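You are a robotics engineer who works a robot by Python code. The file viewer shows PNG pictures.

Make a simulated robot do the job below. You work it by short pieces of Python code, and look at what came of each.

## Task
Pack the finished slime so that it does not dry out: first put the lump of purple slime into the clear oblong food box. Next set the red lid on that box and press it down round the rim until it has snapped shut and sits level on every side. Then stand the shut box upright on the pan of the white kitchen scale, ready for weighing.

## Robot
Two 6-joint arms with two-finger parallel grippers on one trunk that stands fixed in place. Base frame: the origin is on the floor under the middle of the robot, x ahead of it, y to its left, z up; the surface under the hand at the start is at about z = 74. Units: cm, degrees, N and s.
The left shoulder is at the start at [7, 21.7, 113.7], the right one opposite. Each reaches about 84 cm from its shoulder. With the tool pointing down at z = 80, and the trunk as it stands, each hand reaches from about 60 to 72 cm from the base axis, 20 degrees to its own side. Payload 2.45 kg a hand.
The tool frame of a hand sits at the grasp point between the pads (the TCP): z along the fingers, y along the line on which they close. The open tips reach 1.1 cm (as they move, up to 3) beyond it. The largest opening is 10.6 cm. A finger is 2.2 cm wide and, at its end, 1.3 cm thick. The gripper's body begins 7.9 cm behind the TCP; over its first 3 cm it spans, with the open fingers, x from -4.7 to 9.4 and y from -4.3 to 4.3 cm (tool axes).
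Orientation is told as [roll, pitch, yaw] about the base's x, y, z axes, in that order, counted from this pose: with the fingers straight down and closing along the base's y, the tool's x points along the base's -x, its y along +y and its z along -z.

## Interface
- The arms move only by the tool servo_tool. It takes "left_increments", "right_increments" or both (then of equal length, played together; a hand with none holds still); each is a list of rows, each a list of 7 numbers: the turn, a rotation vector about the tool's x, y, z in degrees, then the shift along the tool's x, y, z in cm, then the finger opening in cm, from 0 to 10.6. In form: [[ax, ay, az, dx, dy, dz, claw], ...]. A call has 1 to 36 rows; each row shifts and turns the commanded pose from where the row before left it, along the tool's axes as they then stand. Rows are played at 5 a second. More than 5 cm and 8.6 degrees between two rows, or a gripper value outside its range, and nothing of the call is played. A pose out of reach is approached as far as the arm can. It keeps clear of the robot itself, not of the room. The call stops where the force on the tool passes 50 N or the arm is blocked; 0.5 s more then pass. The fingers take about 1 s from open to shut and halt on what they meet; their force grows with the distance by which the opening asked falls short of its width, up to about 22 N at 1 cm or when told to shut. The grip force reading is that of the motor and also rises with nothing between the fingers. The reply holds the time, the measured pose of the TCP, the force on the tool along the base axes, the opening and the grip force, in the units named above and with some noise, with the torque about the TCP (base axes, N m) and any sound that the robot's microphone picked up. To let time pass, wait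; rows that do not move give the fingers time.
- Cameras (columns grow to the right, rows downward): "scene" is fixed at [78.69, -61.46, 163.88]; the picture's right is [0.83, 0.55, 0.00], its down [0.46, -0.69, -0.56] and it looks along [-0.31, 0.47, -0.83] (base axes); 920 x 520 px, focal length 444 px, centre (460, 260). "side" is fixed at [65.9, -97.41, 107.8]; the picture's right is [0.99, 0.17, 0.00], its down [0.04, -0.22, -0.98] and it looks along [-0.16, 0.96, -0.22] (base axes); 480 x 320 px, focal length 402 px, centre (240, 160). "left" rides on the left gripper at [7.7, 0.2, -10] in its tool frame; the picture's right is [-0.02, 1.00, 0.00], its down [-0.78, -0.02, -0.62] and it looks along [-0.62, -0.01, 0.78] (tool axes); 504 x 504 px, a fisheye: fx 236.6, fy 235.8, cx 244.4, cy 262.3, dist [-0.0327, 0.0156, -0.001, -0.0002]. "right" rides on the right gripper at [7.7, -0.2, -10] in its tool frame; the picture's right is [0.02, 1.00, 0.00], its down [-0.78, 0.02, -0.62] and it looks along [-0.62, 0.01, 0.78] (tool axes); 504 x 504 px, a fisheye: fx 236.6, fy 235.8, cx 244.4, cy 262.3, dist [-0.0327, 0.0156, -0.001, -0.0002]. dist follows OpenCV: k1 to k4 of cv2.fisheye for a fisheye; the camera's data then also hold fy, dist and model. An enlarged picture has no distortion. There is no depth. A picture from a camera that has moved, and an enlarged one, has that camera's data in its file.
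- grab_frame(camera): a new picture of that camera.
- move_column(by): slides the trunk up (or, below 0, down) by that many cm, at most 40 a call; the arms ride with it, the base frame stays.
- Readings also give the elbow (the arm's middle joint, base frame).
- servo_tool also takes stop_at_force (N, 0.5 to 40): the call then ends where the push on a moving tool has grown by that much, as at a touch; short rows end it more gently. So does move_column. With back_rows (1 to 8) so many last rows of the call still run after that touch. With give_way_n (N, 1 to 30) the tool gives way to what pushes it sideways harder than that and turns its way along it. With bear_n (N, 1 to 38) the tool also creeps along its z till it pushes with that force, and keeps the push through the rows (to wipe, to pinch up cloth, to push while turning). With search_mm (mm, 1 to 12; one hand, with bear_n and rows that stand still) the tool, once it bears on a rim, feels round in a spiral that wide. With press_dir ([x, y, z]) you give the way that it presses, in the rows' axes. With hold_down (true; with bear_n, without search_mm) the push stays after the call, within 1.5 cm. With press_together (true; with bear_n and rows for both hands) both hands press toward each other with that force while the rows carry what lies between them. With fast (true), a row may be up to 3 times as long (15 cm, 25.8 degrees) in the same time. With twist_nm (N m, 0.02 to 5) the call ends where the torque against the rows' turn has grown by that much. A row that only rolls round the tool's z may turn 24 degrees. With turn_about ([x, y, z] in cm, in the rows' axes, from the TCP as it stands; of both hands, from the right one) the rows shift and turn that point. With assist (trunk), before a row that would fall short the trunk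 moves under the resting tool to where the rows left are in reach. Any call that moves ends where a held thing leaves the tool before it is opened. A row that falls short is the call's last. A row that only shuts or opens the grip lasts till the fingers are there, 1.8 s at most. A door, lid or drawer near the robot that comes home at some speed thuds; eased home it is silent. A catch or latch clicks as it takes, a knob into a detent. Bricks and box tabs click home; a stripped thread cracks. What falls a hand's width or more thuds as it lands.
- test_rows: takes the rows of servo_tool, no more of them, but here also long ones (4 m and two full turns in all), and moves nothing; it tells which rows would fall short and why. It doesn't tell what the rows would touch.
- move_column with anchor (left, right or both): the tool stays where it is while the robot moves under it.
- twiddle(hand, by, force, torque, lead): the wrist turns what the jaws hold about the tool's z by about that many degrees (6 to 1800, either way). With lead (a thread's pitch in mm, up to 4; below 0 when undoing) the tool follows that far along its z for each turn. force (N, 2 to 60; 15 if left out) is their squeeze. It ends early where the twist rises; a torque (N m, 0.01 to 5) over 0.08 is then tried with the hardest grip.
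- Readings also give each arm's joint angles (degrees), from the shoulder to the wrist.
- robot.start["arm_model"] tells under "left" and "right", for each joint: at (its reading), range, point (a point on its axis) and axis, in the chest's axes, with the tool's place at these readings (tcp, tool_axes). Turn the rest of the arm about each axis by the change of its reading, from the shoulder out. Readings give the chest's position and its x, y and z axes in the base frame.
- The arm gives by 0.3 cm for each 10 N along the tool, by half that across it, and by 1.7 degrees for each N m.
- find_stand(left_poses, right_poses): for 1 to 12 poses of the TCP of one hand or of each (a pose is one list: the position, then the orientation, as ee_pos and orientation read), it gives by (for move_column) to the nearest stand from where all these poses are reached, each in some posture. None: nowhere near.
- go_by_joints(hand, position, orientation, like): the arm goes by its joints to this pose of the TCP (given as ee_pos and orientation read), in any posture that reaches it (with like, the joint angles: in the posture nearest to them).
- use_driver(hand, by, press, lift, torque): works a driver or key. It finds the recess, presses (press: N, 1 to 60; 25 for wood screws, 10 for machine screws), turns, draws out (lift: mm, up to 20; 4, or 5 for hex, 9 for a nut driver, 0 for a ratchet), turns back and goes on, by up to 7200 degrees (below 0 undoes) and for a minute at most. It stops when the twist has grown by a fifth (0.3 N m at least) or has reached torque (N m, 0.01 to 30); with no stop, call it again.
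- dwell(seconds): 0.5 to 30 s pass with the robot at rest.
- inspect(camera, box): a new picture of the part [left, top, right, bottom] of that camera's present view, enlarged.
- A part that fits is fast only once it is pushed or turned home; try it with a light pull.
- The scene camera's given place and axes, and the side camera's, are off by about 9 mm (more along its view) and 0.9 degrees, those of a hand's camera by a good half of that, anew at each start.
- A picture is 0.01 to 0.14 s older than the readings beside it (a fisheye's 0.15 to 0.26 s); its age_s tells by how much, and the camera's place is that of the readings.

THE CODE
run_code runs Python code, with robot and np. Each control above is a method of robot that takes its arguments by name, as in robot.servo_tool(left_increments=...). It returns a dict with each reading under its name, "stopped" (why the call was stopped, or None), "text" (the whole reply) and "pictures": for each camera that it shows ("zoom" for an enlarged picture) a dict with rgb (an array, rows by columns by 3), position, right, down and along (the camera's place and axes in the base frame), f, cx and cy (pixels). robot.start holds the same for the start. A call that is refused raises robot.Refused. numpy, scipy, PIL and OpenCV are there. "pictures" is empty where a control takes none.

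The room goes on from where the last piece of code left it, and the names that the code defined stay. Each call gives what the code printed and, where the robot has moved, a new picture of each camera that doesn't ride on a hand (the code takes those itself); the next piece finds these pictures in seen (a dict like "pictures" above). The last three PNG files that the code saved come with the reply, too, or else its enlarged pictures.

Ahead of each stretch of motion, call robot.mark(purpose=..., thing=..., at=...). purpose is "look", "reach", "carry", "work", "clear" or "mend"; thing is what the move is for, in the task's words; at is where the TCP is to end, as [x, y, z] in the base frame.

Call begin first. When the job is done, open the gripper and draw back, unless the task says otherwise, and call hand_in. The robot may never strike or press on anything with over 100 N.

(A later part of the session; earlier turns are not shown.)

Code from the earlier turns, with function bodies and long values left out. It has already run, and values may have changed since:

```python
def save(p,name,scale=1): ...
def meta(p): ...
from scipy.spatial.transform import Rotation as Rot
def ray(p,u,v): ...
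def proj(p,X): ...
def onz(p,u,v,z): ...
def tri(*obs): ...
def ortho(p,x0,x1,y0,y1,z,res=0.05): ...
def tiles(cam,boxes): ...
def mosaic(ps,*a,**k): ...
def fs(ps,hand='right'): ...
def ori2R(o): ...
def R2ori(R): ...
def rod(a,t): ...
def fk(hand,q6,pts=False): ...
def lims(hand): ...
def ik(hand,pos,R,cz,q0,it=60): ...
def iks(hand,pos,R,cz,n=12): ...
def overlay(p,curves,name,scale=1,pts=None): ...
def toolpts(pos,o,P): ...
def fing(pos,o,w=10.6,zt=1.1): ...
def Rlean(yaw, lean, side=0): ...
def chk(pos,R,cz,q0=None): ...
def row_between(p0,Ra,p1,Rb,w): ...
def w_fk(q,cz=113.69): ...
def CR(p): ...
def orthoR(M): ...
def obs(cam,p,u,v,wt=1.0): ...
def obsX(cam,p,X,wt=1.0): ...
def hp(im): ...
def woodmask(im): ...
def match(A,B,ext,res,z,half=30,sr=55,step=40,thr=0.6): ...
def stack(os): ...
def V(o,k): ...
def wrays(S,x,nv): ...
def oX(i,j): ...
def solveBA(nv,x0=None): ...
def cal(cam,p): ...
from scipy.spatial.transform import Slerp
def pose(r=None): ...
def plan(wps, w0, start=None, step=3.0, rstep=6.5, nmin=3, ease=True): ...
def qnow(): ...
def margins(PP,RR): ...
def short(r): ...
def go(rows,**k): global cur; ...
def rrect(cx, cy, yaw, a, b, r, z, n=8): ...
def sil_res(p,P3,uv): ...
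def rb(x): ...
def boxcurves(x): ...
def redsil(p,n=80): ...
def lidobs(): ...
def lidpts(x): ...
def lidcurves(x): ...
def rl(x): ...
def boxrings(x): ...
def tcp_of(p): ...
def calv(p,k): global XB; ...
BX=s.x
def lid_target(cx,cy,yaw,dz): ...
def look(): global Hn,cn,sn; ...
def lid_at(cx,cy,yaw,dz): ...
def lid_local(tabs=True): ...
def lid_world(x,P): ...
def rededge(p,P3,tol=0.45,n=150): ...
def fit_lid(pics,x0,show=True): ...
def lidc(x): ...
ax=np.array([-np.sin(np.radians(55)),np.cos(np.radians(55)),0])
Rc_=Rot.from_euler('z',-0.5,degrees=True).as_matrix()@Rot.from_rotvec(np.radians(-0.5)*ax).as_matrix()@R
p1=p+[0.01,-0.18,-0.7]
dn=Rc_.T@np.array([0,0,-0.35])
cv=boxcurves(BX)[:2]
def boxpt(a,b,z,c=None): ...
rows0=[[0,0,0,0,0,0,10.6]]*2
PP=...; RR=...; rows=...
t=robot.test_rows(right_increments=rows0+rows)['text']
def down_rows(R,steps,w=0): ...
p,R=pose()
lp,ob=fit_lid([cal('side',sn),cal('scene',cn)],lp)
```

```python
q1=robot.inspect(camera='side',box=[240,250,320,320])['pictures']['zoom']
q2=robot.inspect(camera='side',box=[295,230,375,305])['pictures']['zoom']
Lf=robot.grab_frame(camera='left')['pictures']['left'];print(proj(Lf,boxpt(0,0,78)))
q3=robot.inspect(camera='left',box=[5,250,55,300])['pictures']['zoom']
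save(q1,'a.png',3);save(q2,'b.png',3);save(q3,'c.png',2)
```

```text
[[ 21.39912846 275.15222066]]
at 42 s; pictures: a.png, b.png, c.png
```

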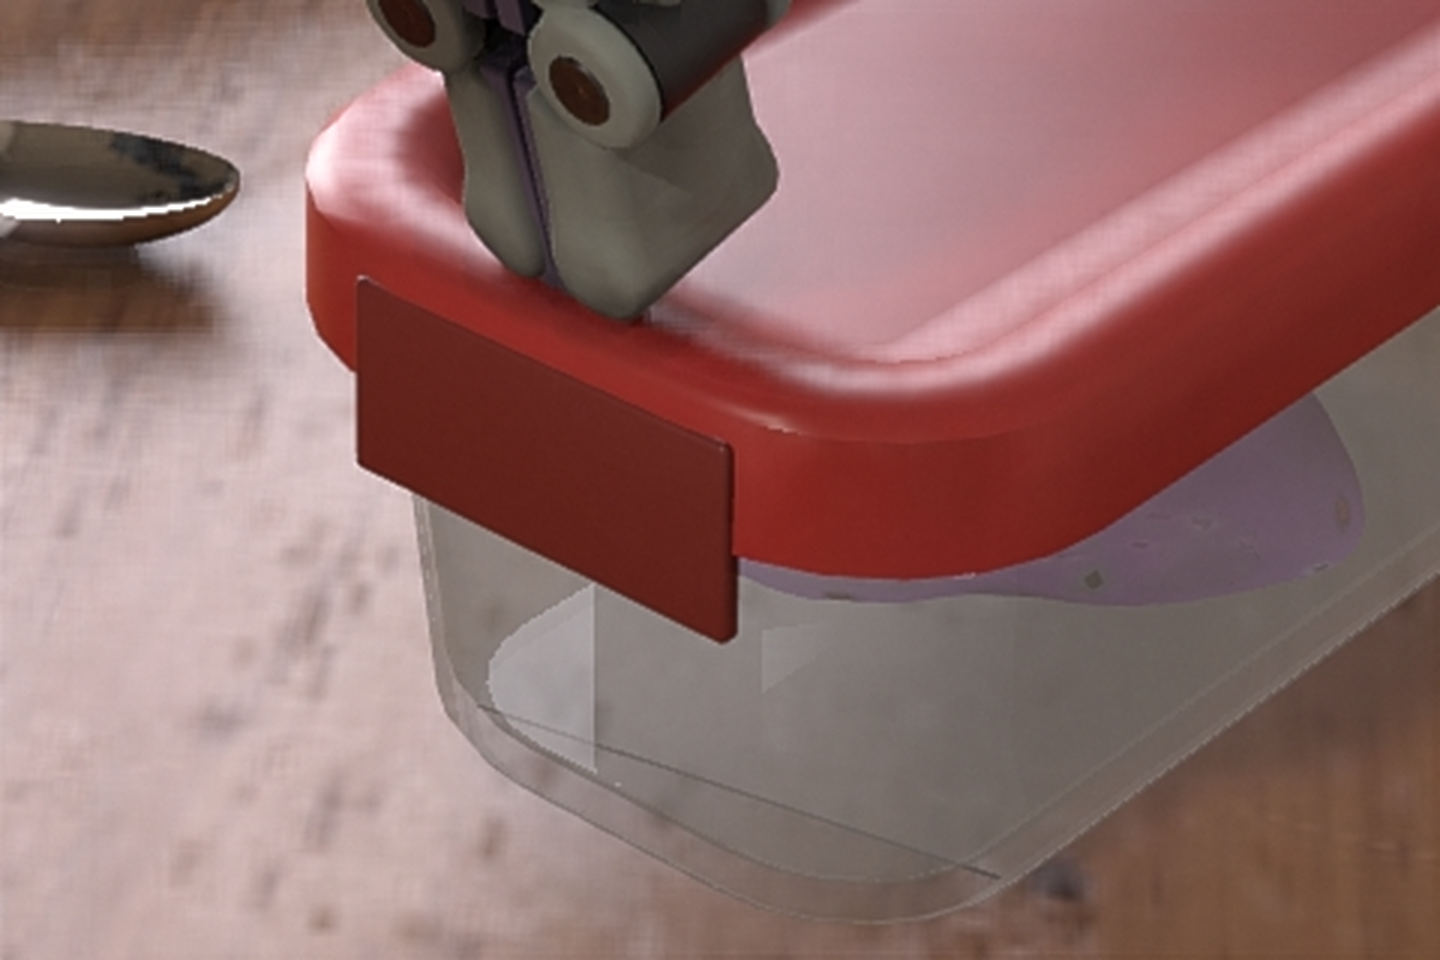

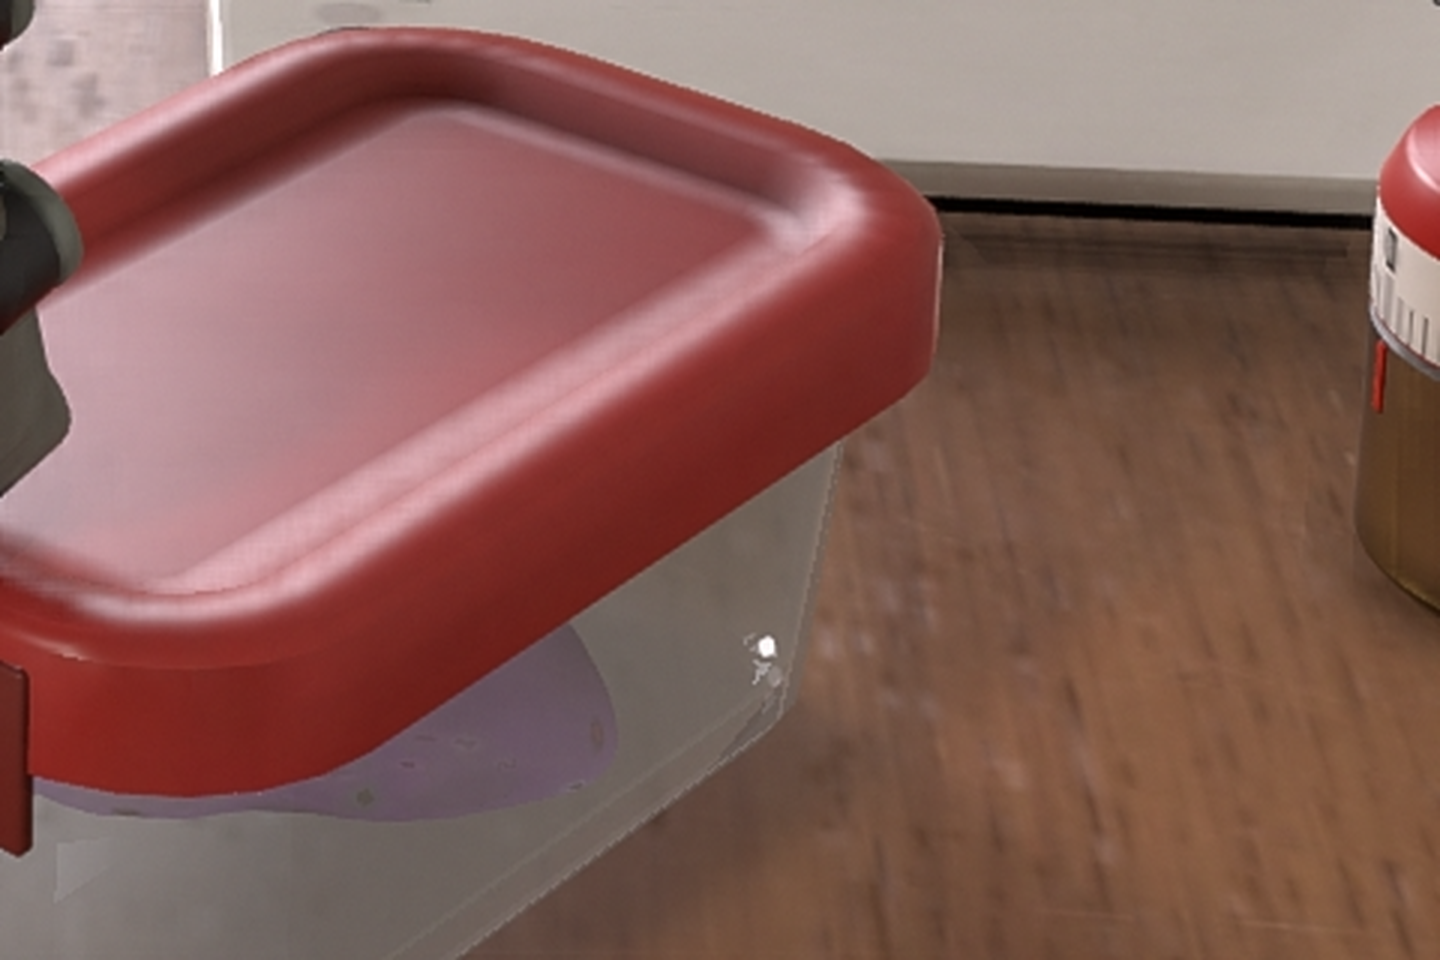

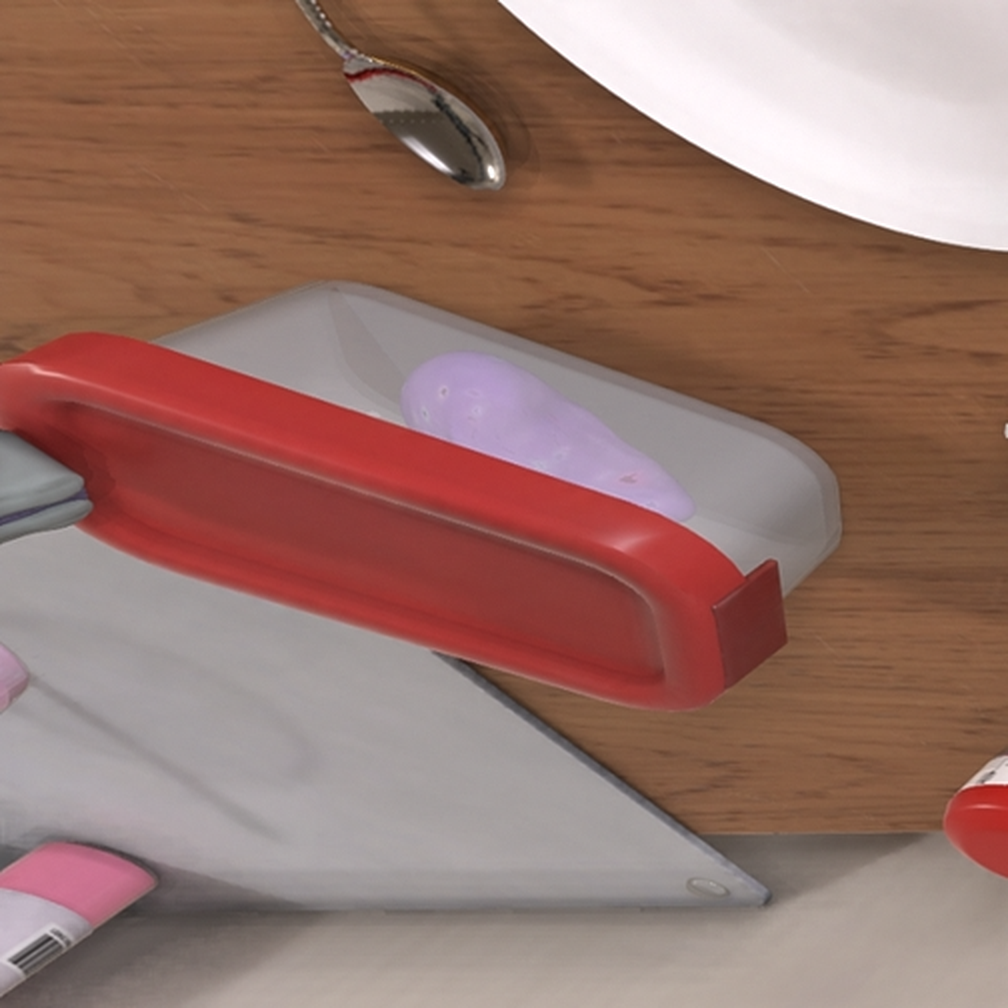

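```python
ctr=(65.8,-39.47,55.1)
def press_at(a,b,yaw,lean,F=28,via=None):
    global lp,ob
    p,R=pose();Rn=Rlean(yaw,lean);l=np.radians(lean);u=np.array([np.cos(np.radians(yaw)),np.sin(np.radians(yaw)),0])
    fw=2.75*np.sin(l)-1.1*np.cos(l)+0.15;dz=2.75*np.cos(l)+1.1*np.sin(l)
    tg=boxpt(a,b,80.75+dz,ctr)-fw*u+[0,0.1,0]
    sl=Slerp([0,1],Rot.from_matrix([R,Rn]))
    wps=[(p+0.08*(tg-p)+[0,0,1.1],sl(0.08).as_matrix(),0),((p+tg)/2+[0,0,1.6],sl(0.55).as_matrix(),0),(tg+[0,0,0.7],Rn,0)]
    rows,PP,RR=plan(wps,0,step=2.2,rstep=6)
    pr=down_rows(Rn,[0.4,0.35]+[0.25]*8)
    print(len(rows),margins(PP,RR))
    t=robot.test_rows(right_increments=rows+pr)['text'];print(t)
    if 'every row' not in t: return
    robot.mark(purpose='work',thing='red lid',at=[float(x) for x in tg])
    go(rows)
    s_=robot.inspect(camera='side',box=[230,205,380,320])['pictures']['zoom'];c_=robot.inspect(camera='scene',box=[385,360,545,455])['pictures']['zoom']
    overlay(cal('side',s_),boxcurves(BX)[:2],'a.png',2.5)
    go(pr,stop_at_force=F);look()
    try:
        print('before press:');fit_lid([cal('side',s_),cal('scene',c_)],lp)
        print('after press:');lp,ob=fit_lid([cal('side',sn),cal('scene',cn)],lp)
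    except Exception as e_: print(e_)
    overlay(cal('side',sn),boxcurves(BX)[:2],'b.png',2.5);overlay(cal('scene',cn),boxcurves(BX)[:2],'c.png',1.5)
press_at(0,-3.85,30,23,F=28)
```

```text
7 ([(17, 0.0), (17, 0.0), (18, 0.0), (20, 0.0), (23, 0.0), (26, 0.0), (29, 0.0), (30, 0.0)], array([ 57.,  25.,  40.,  31., -85., -49.]))
every row is in reach
{'stopped': None, 't': 43.7, 'right_ee_pos': [68.88, -41.71, 83.92], 'right_orientation': [0.3, -23.0, 29.9], 'right_force': [0.4, 0.1, 0.2], 'right_moment': [-0.02, 0.03, 0.01], 'right_width': 0.0, 'right_finger_force': 18.7, 'right_joint angles': [56.7, 25.8, 0.0, 41.0, 31.6, -84.9, -48.7], 'right_elbow': [31.02, -34.87, 101.37], "right joints allow a turn about the tool's z of": [220.0, -120.0], 'chest position': [0.39, -0.06, 113.6]}
>> right joints allow a turn about the tool's z of: [220.0, -120.0]
{'stopped': "stopped in row 10 (right hand): the force on the tool changed by as much as was asked; the commanded pose now lies on the row's line, as far along as the tool got", 't': 46.1, 'right_ee_pos': [69.41, -41.9, 83.41], 'right_orientation': [-1.4, -24.0, 30.7], 'right_force': [0.6, -0.6, 4.8], 'right_moment': [0.01, 0.01, -0.03], 'right_width': 0.0, 'right_finger_force': 17.9, 'right_joint angles': [56.6, 25.7, 0.0, 40.2, 31.5, -82.4, -49.6], 'right_elbow': [31.14, -34.46, 101.23], "right joints allow a turn about the tool's z of": [220.0, -120.0], 'chest position': [0.37, -0.06, 113.56]}
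>> right joints allow a turn about the tool's z of: [220.0, -120.0]
>> stopped in row 10 (right hand): the force on the tool changed by as much as was asked; the commanded pose now lies on the row's line, as far along as the tool got
tcp [ 69.35 -41.85  83.65] [ -1.37 -23.95  30.6 ]
before press:
lid pose [ 65.87 -39.46  80.67   0.67  -0.12  55.46] [52, 82] 0.012
after press:
lid pose [ 6.632e+01 -3.974e+01  8.094e+01  5.280e+00  1.000e-02  5.546e+01] [60, 90] 0.015
at 46 s; pictures: scene, side, a.png, b.png, c.png
```

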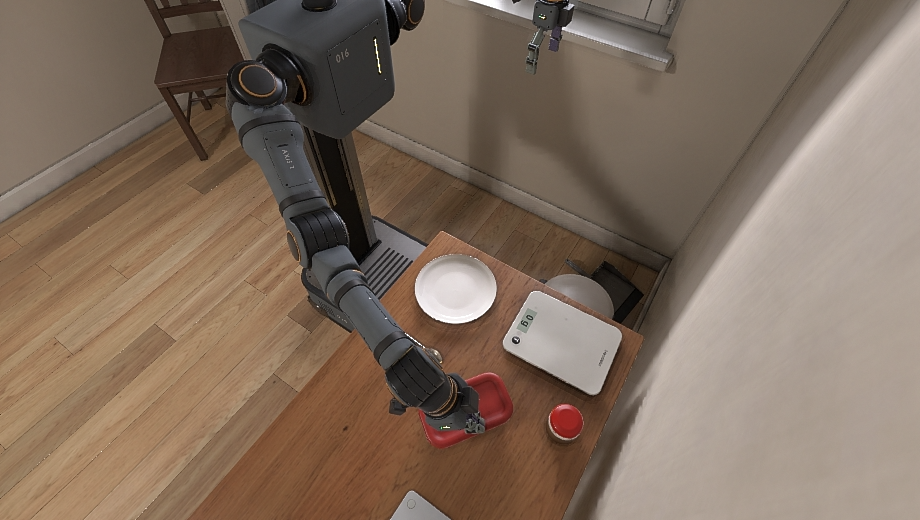

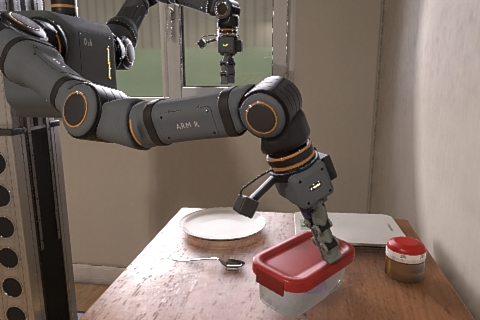

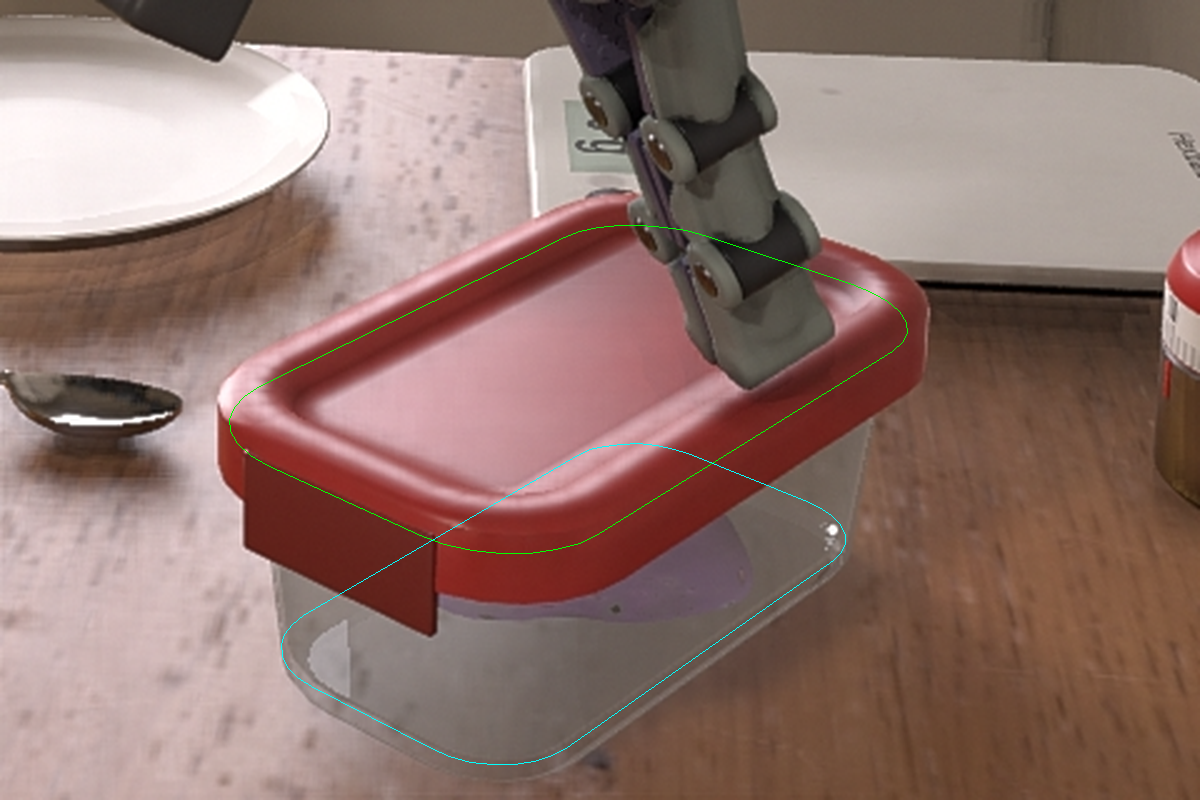

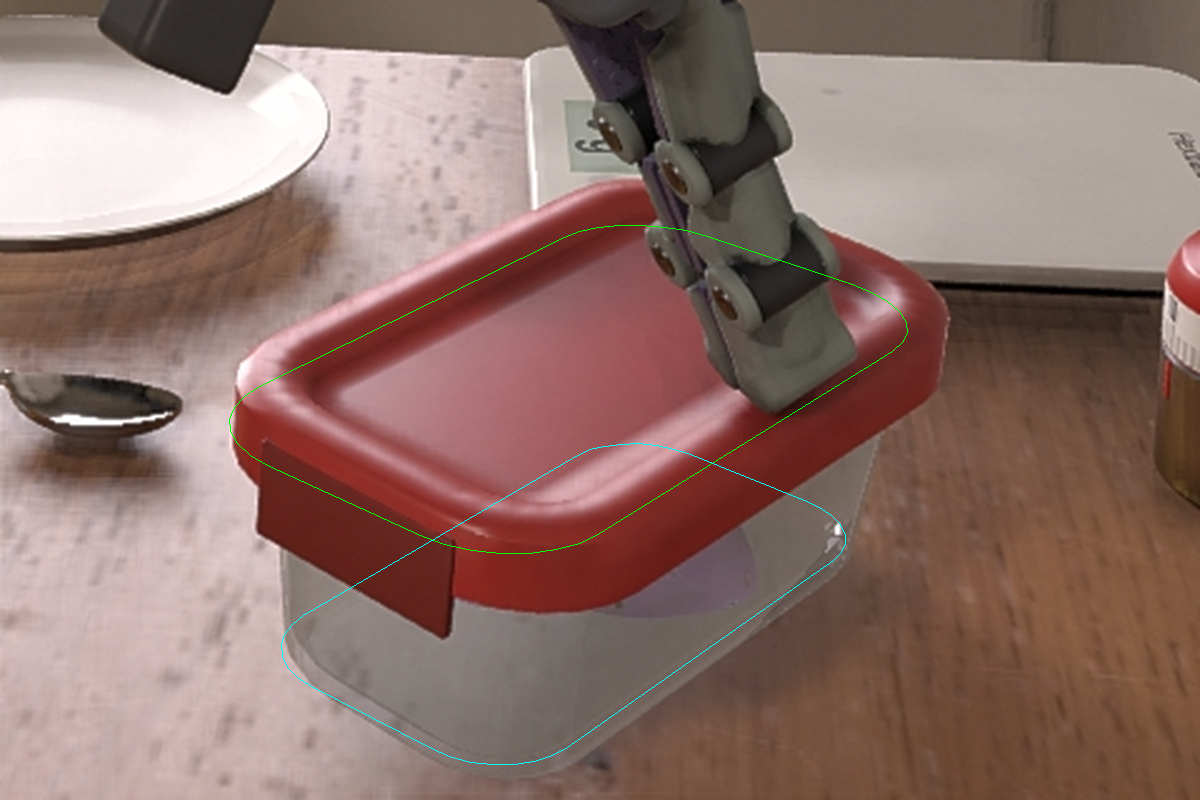

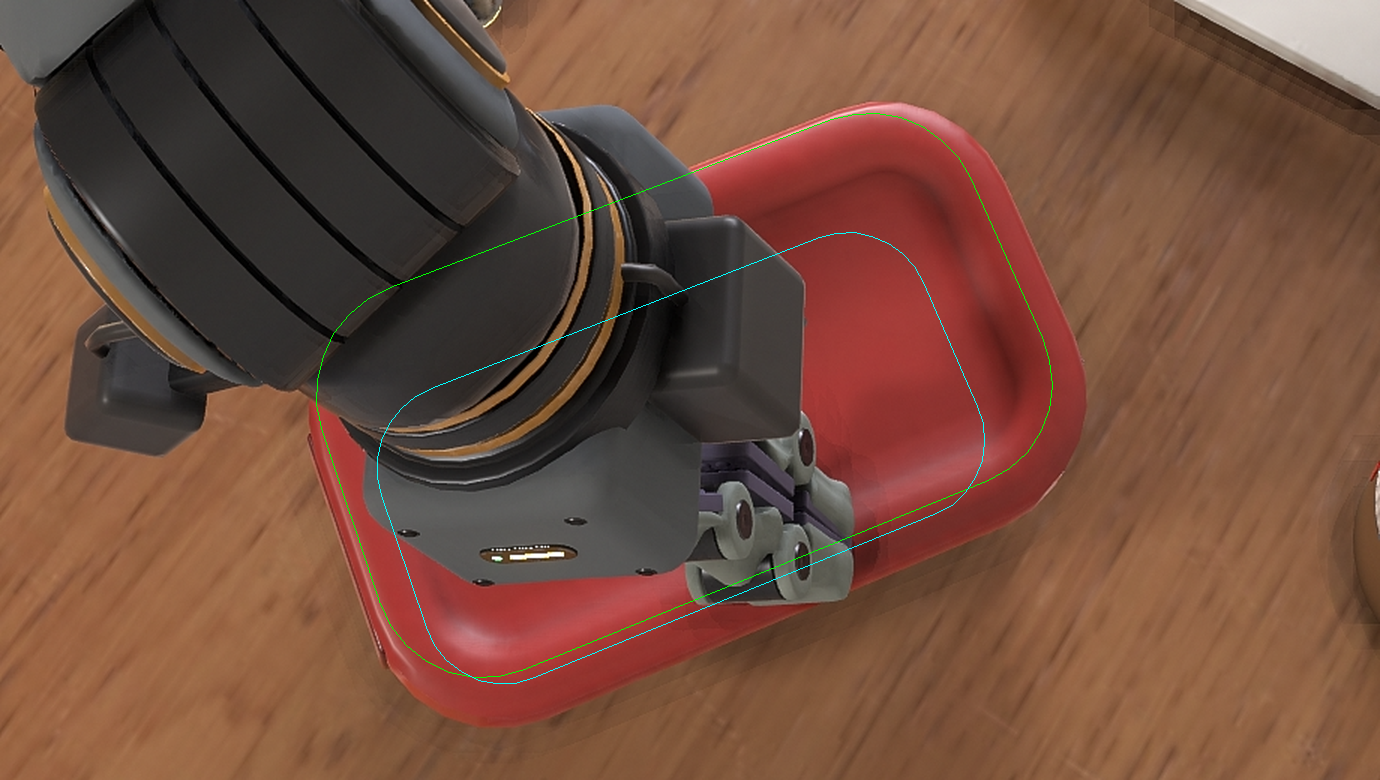

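```python
ctr=(65.88,-39.47,55.45)
p,R=tcp_of(Hn);p=(p+pose()[0])/2
inw=boxpt(0,1,0,ctr)-boxpt(0,0,0,ctr)
def press_target(a,b,yaw,lean):
    l=np.radians(lean);u=np.array([np.cos(np.radians(yaw)),np.sin(np.radians(yaw)),0])
    fw=2.75*np.sin(l)-1.1*np.cos(l)+0.15;dz=2.75*np.cos(l)+1.1*np.sin(l)
    return boxpt(a,b,80.7+dz,ctr)-fw*u,Rlean(yaw,lean)
tg,Rn=press_target(7.35,0.1,42,21)
p1=p+0.5*inw+[0,0,0.2]
rows0=[row_between(p,R,(p+p1)/2,R,0),row_between((p+p1)/2,R,p1,R,0)]
rows,PP,RR=plan([(p1+0.3*inw+[0,0,1.0],Rlean(31,23),0),((p1+tg)/2+[0,0,1.5],Rlean(37,22),0),(tg+[0,0,0.7],Rn,0)],0,start=(p1,R),step=2.2)
print(tg,len(rows),margins(PP,RR))
t=robot.test_rows(right_increments=rows0+rows+down_rows(Rn,[1,1,0.6]))['text'];print(t)
if 'every row' in t:
    robot.mark(purpose='work',thing='red lid',at=[float(x) for x in tg])
    go(rows0+rows);look()
    lp,ob=fit_lid([cal('side',sn),cal('scene',cn)],[65.87,-39.46,80.67,0.6,0,55.4])
    overlay(cal('side',sn),boxcurves(BX)[:2],'b.png',2.5);overlay(cal('scene',cn),boxcurves(BX)[:2],'c.png',1.5)
    lq=robot.inspect(camera='left',box=[5,250,55,300])['pictures']['zoom'];save(lq,'a.png',2)
```

```text
[ 69.88532136 -33.43224506  83.66155092] 7 ([(32, 0.0), (30, 0.0), (29, 0.0), (28, 0.0), (27, 0.0), (27, 0.0), (27, 0.0), (27, 0.0)], array([ 59.,  18.,  41.,  26., -88., -54.]))
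every row is in reach
{'stopped': None, 't': 48.7, 'right_ee_pos': [69.5, -33.55, 84.13], 'right_orientation': [0.3, -21.0, 41.8], 'right_force': [0.6, -0.3, -0.9], 'right_moment': [0.02, -0.01, 0.03], 'right_width': 0.0, 'right_finger_force': 18.3, 'right_joint angles': [57.5, 18.1, 0.0, 43.3, 27.2, -89.7, -53.5], 'right_elbow': [32.11, -30.78, 100.89], "right joints allow a turn about the tool's z of": [220.0, -110.0], 'chest position': [0.4, -0.03, 113.6]}
>> right joints allow a turn about the tool's z of: [220.0, -110.0]
tcp [ 69.59 -33.53  84.27] [  0.28 -21.    41.8 ]
lid pose [ 6.588e+01 -3.944e+01  8.067e+01  6.200e-01 -3.000e-02  5.537e+01] [67, 72] 0.018
at 49 s; pictures: scene, side, b.png, c.png, a.png
```

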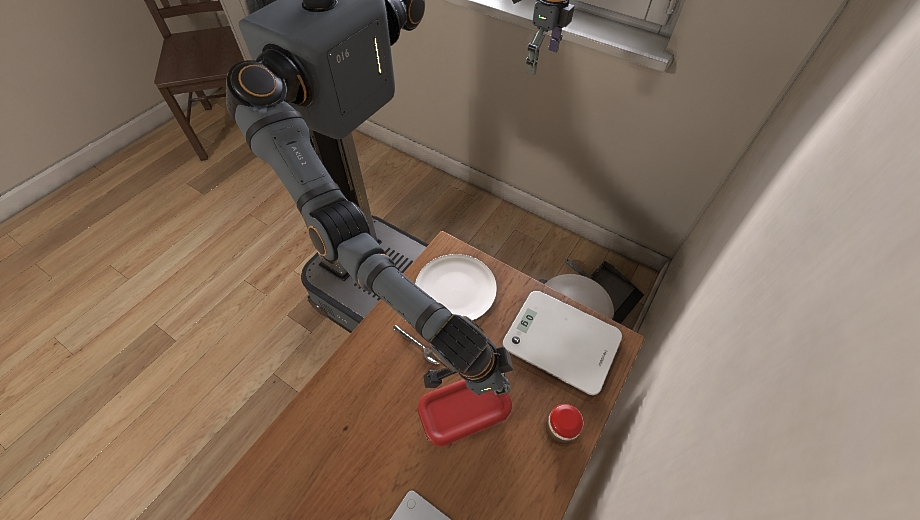

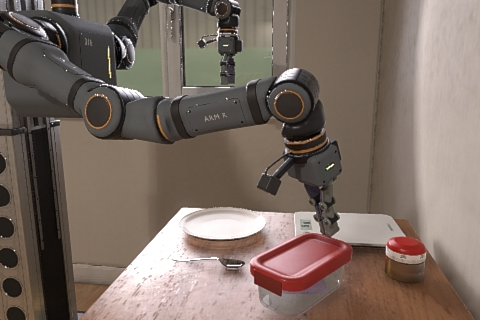

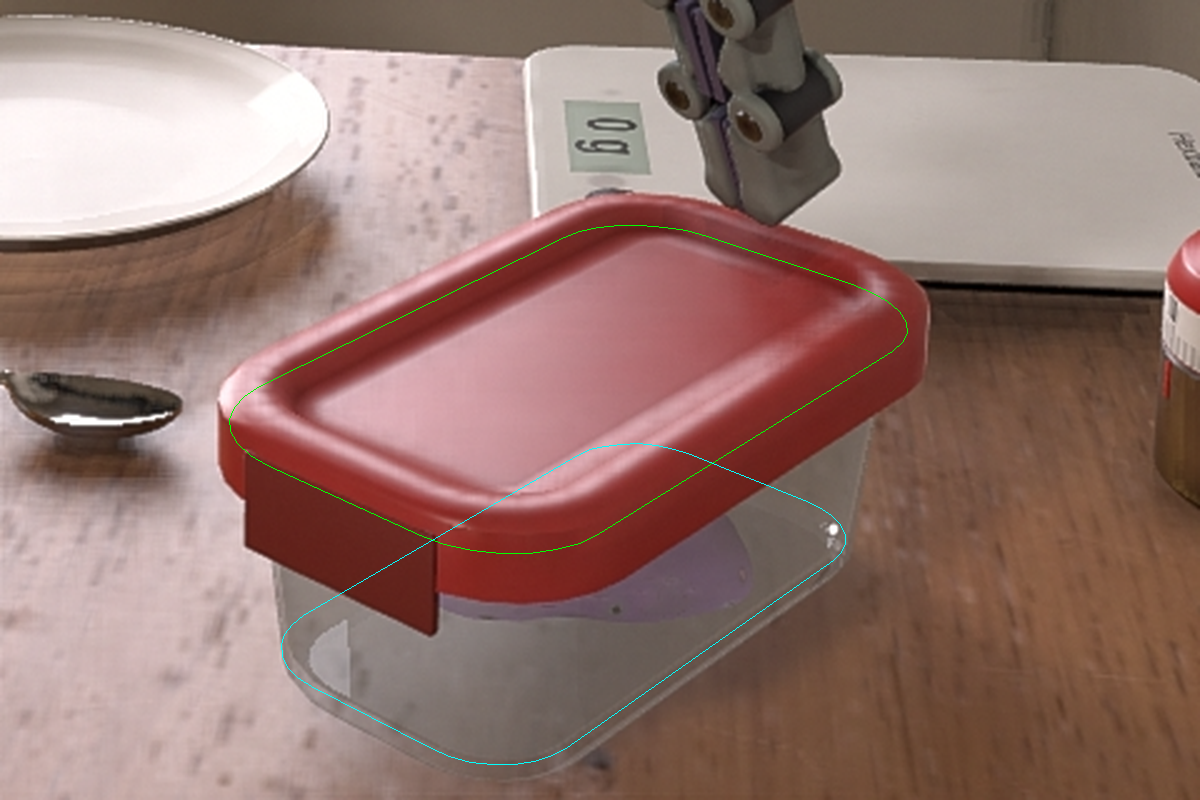

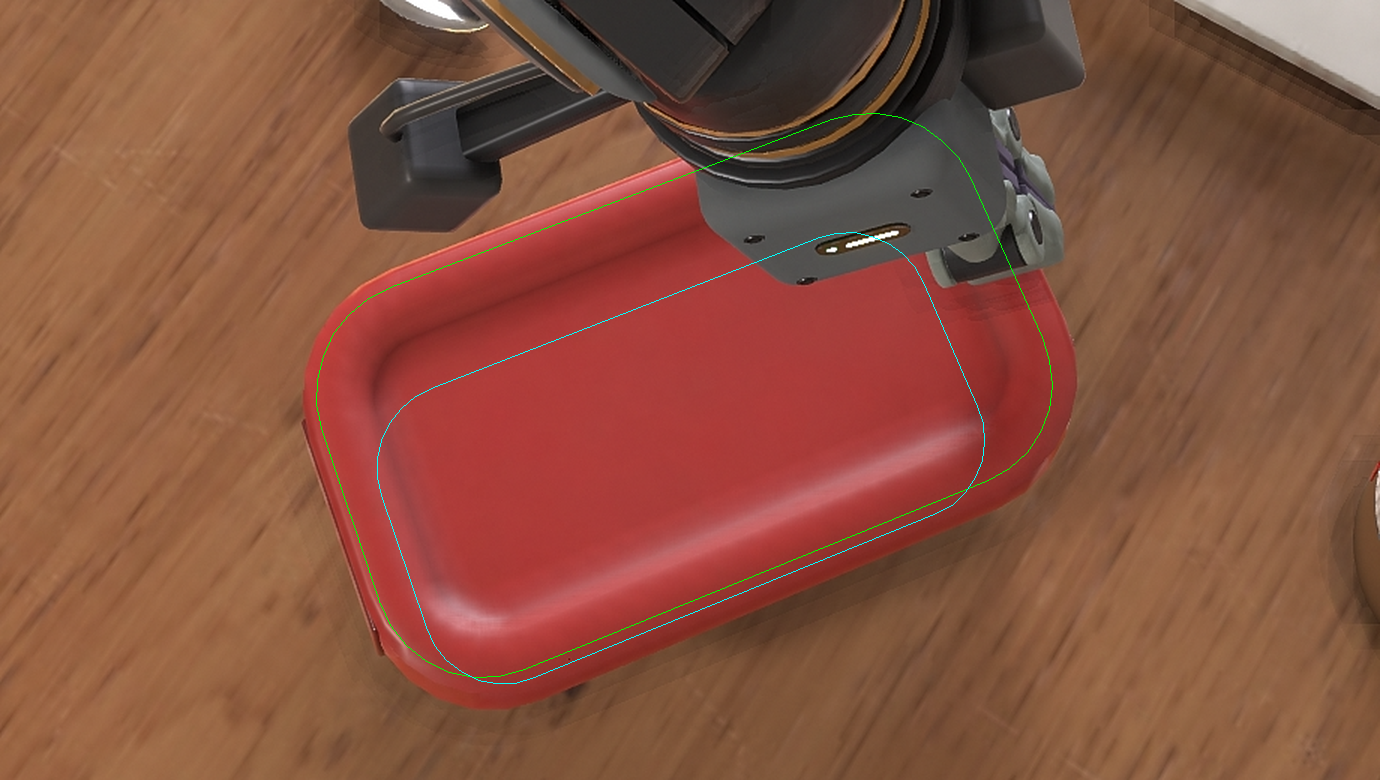

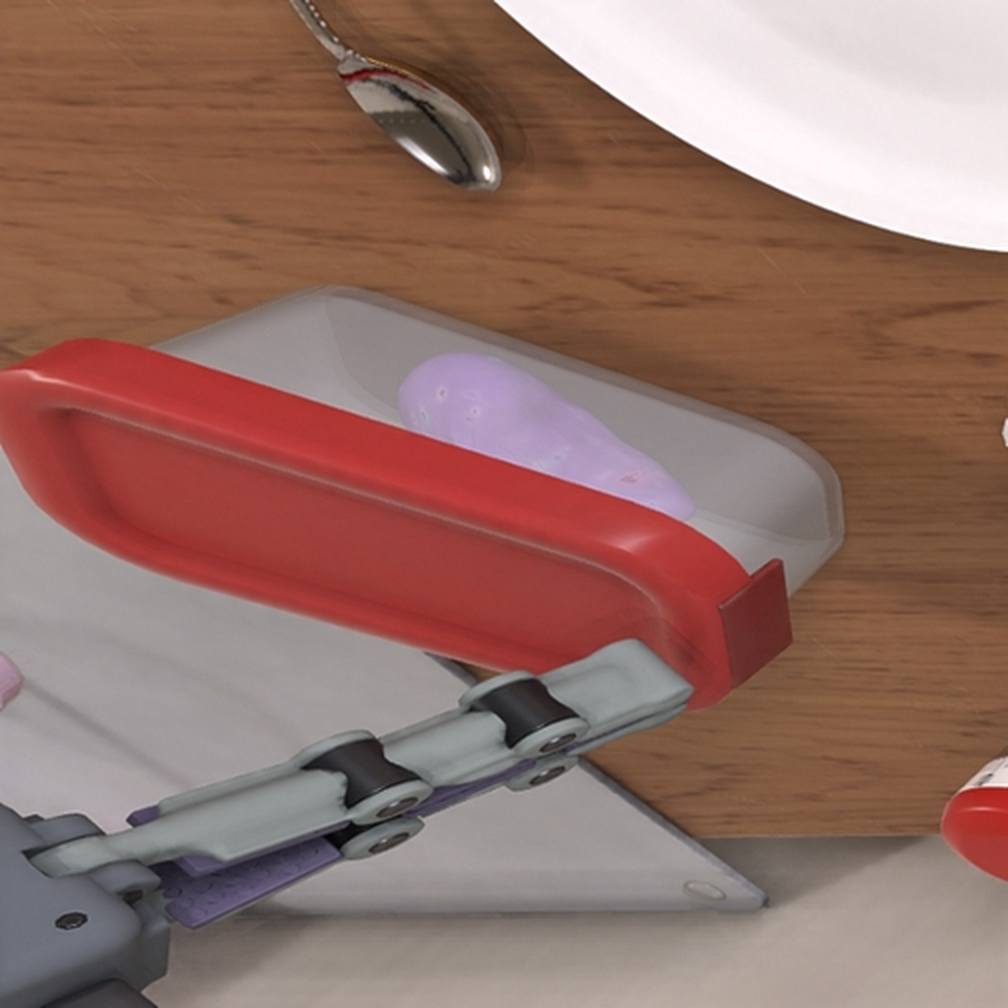

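```python
p,R=tcp_of(Hn)
rows=[[0,0,0,*map(float,R.T@np.array([0.12,0.16,-0.4])),0]]+[[0,0,0,*map(float,R.T@np.array([-0.02,0.0,-0.25])),0]]*9
go(rows,stop_at_force=30);look()
lp,ob=fit_lid([cal('side',sn),cal('scene',cn)],lp)
overlay(cal('side',sn),boxcurves(BX)[:2],'b.png',2.5);overlay(cal('scene',cn),boxcurves(BX)[:2],'c.png',1.5)
lq2=robot.inspect(camera='left',box=[5,250,55,300])['pictures']['zoom'];save(lq2,'a.png',2)
```

```text
{'stopped': "stopped in row 10 (right hand): the force on the tool changed by as much as was asked; the commanded pose now lies on the row's line, as far along as the tool got", 't': 51.5, 'right_ee_pos': [69.8, -33.33, 83.66], 'right_orientation': [0.6, -21.4, 41.8], 'right_force': [-2.8, 1.0, 5.4], 'right_moment': [0.03, 0.05, 0.02], 'right_width': 0.0, 'right_finger_force': 18.2, 'right_joint angles': [58.2, 17.8, 0.0, 40.8, 27.3, -88.1, -54.2], 'right_elbow': [32.57, -30.63, 101.46], "right joints allow a turn about the tool's z of": [220.0, -110.0], 'chest position': [0.22, 0.06, 113.54]}
>> right joints allow a turn about the tool's z of: [220.0, -110.0]
>> stopped in row 10 (right hand): the force on the tool changed by as much as was asked; the commanded pose now lies on the row's line, as far along as the tool got
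tcp [ 69.81 -33.28  83.75] [  0.41 -21.46  41.93]
lid pose [ 65.97 -39.39  80.76   0.78   0.96  55.42] [58, 68] 0.012
at 52 s; pictures: scene, side, b.png, c.png, a.png
```

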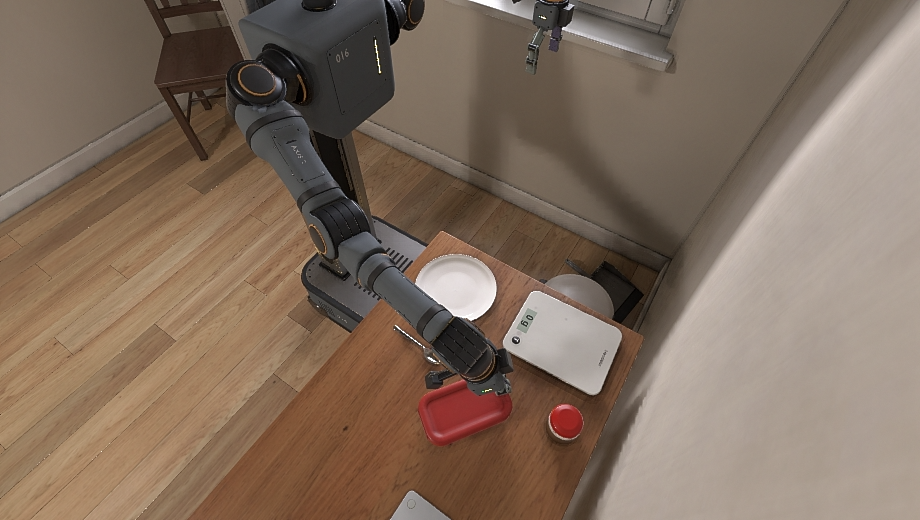

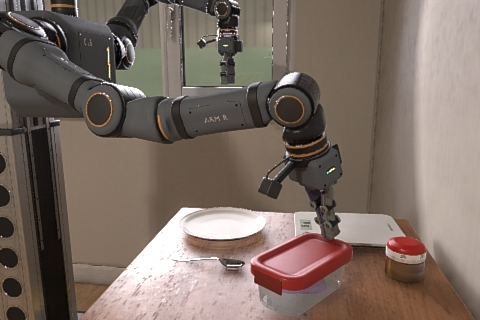

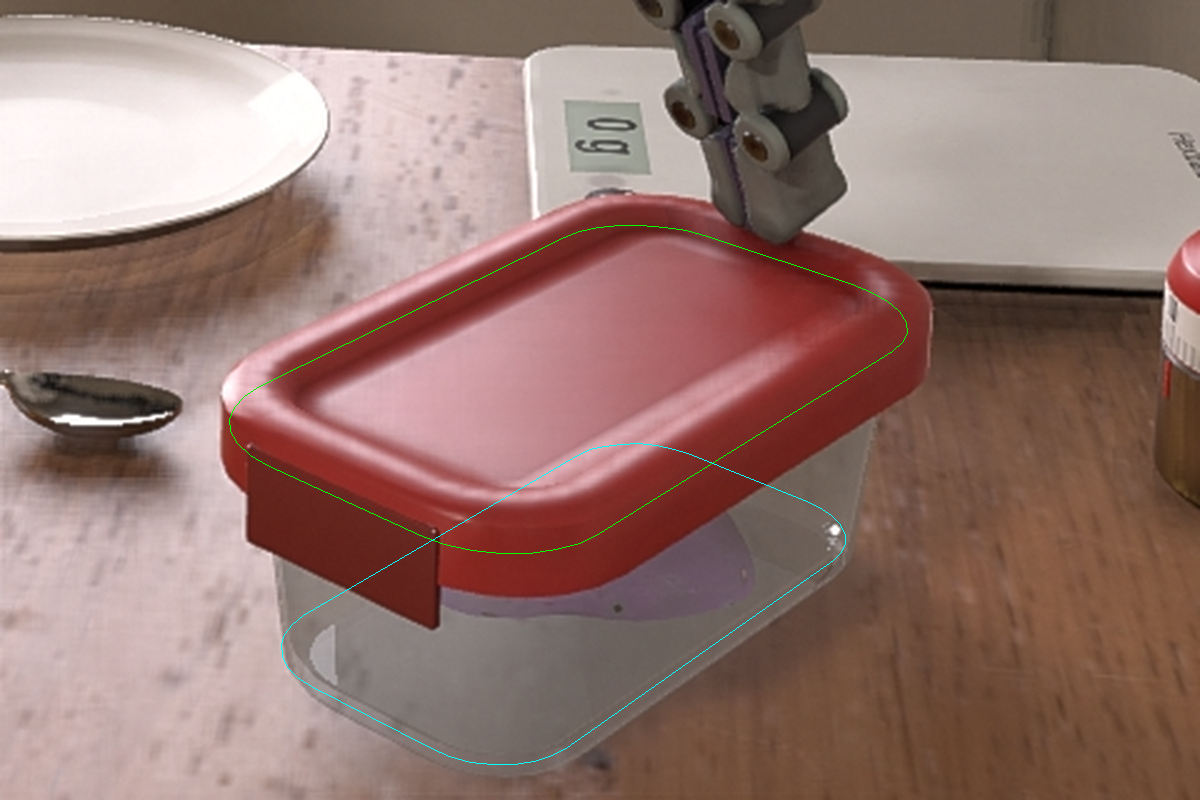

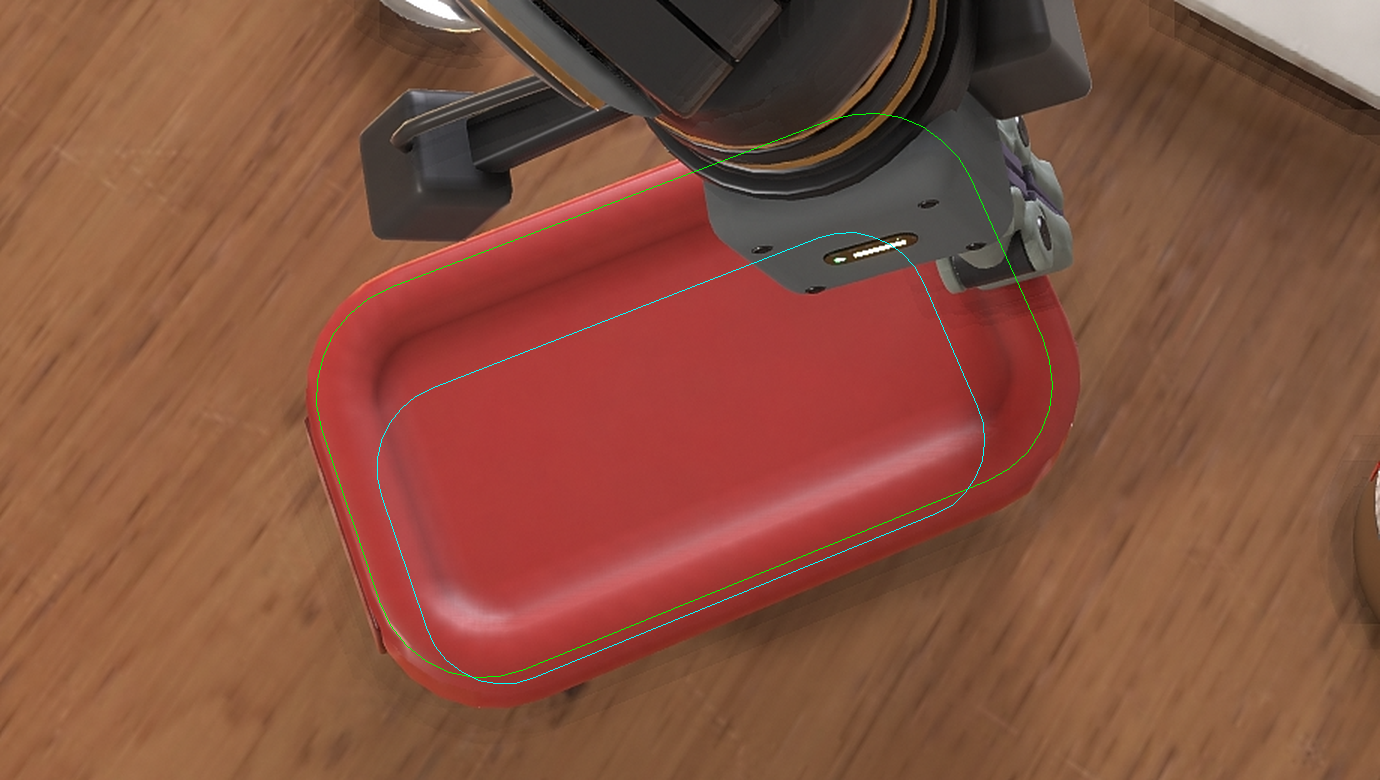

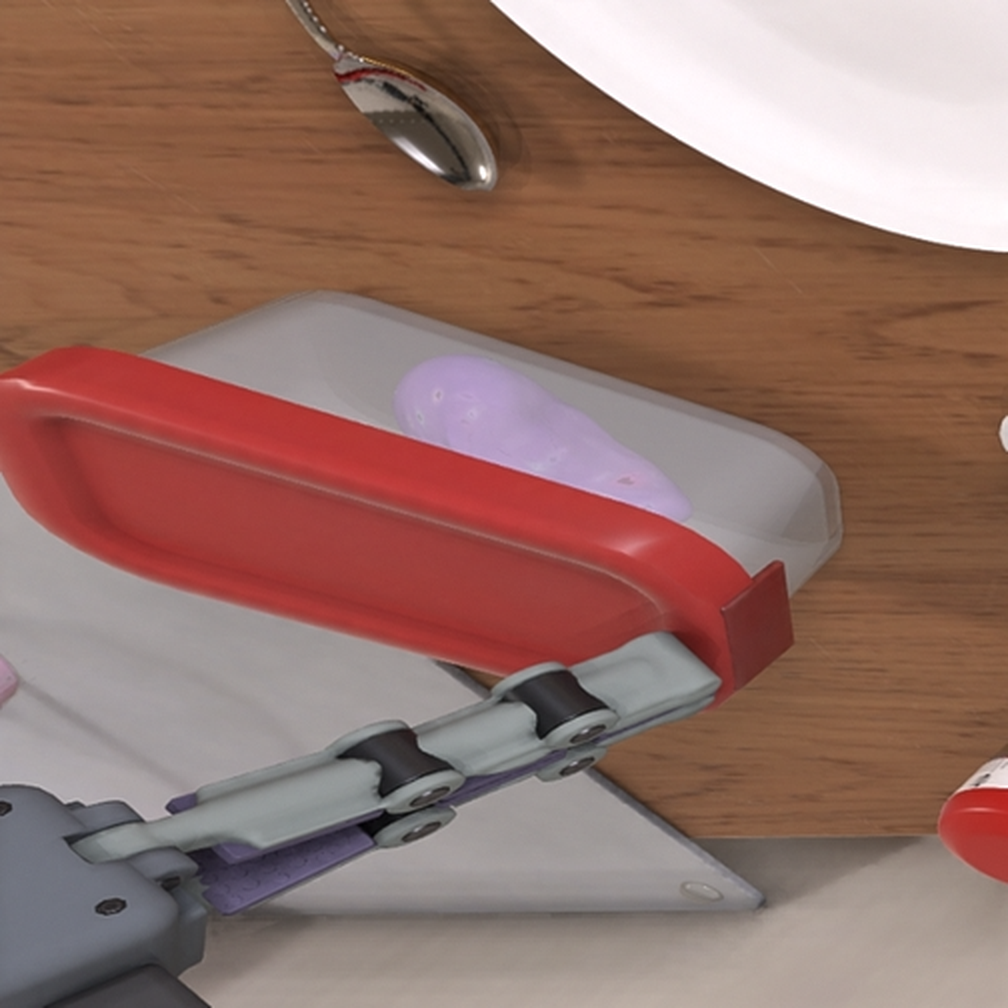

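```python
ctr=(65.9,-39.44,55.4)
p,R=tcp_of(Hn);p=(p+pose()[0])/2
tg,Rn=press_target(0,3.55,51,26)
rows,PP,RR=plan([(p+[-0.35,-0.3,1.1],Rlean(42.5,21.5),0),((p+tg)/2+[0,0,1.5],Rlean(47,24),0),(tg+[0,0,0.75],Rn,0)],0,start=(p,R),step=2.2)
print(tg,len(rows),margins(PP,RR))
t=robot.test_rows(right_increments=rows+down_rows(Rn,[1,1,0.6]))['text'];print(t)
if 'every row' in t:
    robot.mark(purpose='work',thing='red lid',at=[float(x) for x in tg])
    go(rows);look()
    print('before');lp,ob=fit_lid([cal('side',sn),cal('scene',cn)],[65.9,-39.44,80.67,0.6,0,55.4])
    p,R=tcp_of(Hn);p=(p+pose()[0])/2
    d0=(tg-p)*[1,1,0]+[0,0,-0.4]
    rows=[[0,0,0,*map(float,R.T@d0),0]]+down_rows(R,[0.25])+[[0,0,0,*map(float,R.T@(np.array([0,0,-0.25])-0.05*inw)),0]]*8
    go(rows,stop_at_force=27);look()
    print('after');lp2,ob=fit_lid([cal('side',sn),cal('scene',cn)],lp)
    overlay(cal('side',sn),boxcurves(BX)[:2],'b.png',2.5);overlay(cal('scene',cn),boxcurves(BX)[:2],'c.png',1.5)
    save(Hn,'a.png',2)
```

```text
[ 62.74700147 -37.70924853  83.65389189] 7 ([(27, 0.0), (26, 0.0), (24, 0.0), (22, 0.0), (20, 0.0), (19, 0.0), (19, 0.0), (19, 0.0)], array([ 42.,  30.,  64.,  47., -96., -60.]))
every row is in reach
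{'stopped': None, 't': 53.5, 'right_ee_pos': [62.65, -37.8, 84.09], 'right_orientation': [0.1, -25.5, 50.7], 'right_force': [0.1, 0.0, -0.2], 'right_moment': [0.02, -0.01, 0.01], 'right_width': 0.0, 'right_finger_force': 18.3, 'right_joint angles': [41.3, 30.4, 0.0, 64.5, 46.6, -96.1, -59.0], 'right_elbow': [26.38, -36.68, 96.5], "right joints allow a turn about the tool's z of": [230.0, -110.0], 'chest position': [0.31, 0.0, 113.49]}
>> right joints allow a turn about the tool's z of: [230.0, -110.0]
tcp [ 62.59 -37.71  84.18] [  0.14 -25.53  50.74]
before
lid pose [ 6.591e+01 -3.944e+01  8.066e+01  5.600e-01 -6.000e-02  5.539e+01] [69, 90] 0.013
{'stopped': "stopped in row 9 (right hand): the force on the tool changed by as much as was asked; the commanded pose now lies on the row's line, as far along as the tool got", 't': 55.8, 'right_ee_pos': [62.99, -37.73, 83.77], 'right_orientation': [0.0, -26.0, 50.9], 'right_force': [-0.2, -0.8, 7.4], 'right_moment': [-0.05, 0.06, 0.01], 'right_width': 0.0, 'right_finger_force': 18.3, 'right_joint angles': [41.9, 29.9, 0.0, 62.7, 46.3, -95.2, -60.1], 'right_elbow': [26.46, -36.47, 96.2], "right joints allow a turn about the tool's z of": [230.0, -110.0], 'chest position': [0.26, 0.03, 113.55]}
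>> right joints allow a turn about the tool's z of: [230.0, -110.0]
>> stopped in row 9 (right hand): the force on the tool changed by as much as was asked; the commanded pose now lies on the row's line, as far along as the tool got
tcp [ 62.9  -37.57  83.77] [ 5.000e-02 -2.590e+01  5.089e+01]
after
lid pose [ 6.606e+01 -3.944e+01  8.065e+01  4.100e-01 -7.000e-02  5.540e+01] [68, 85] 0.013
at 56 s; pictures: scene, side, b.png, c.png, a.png
```

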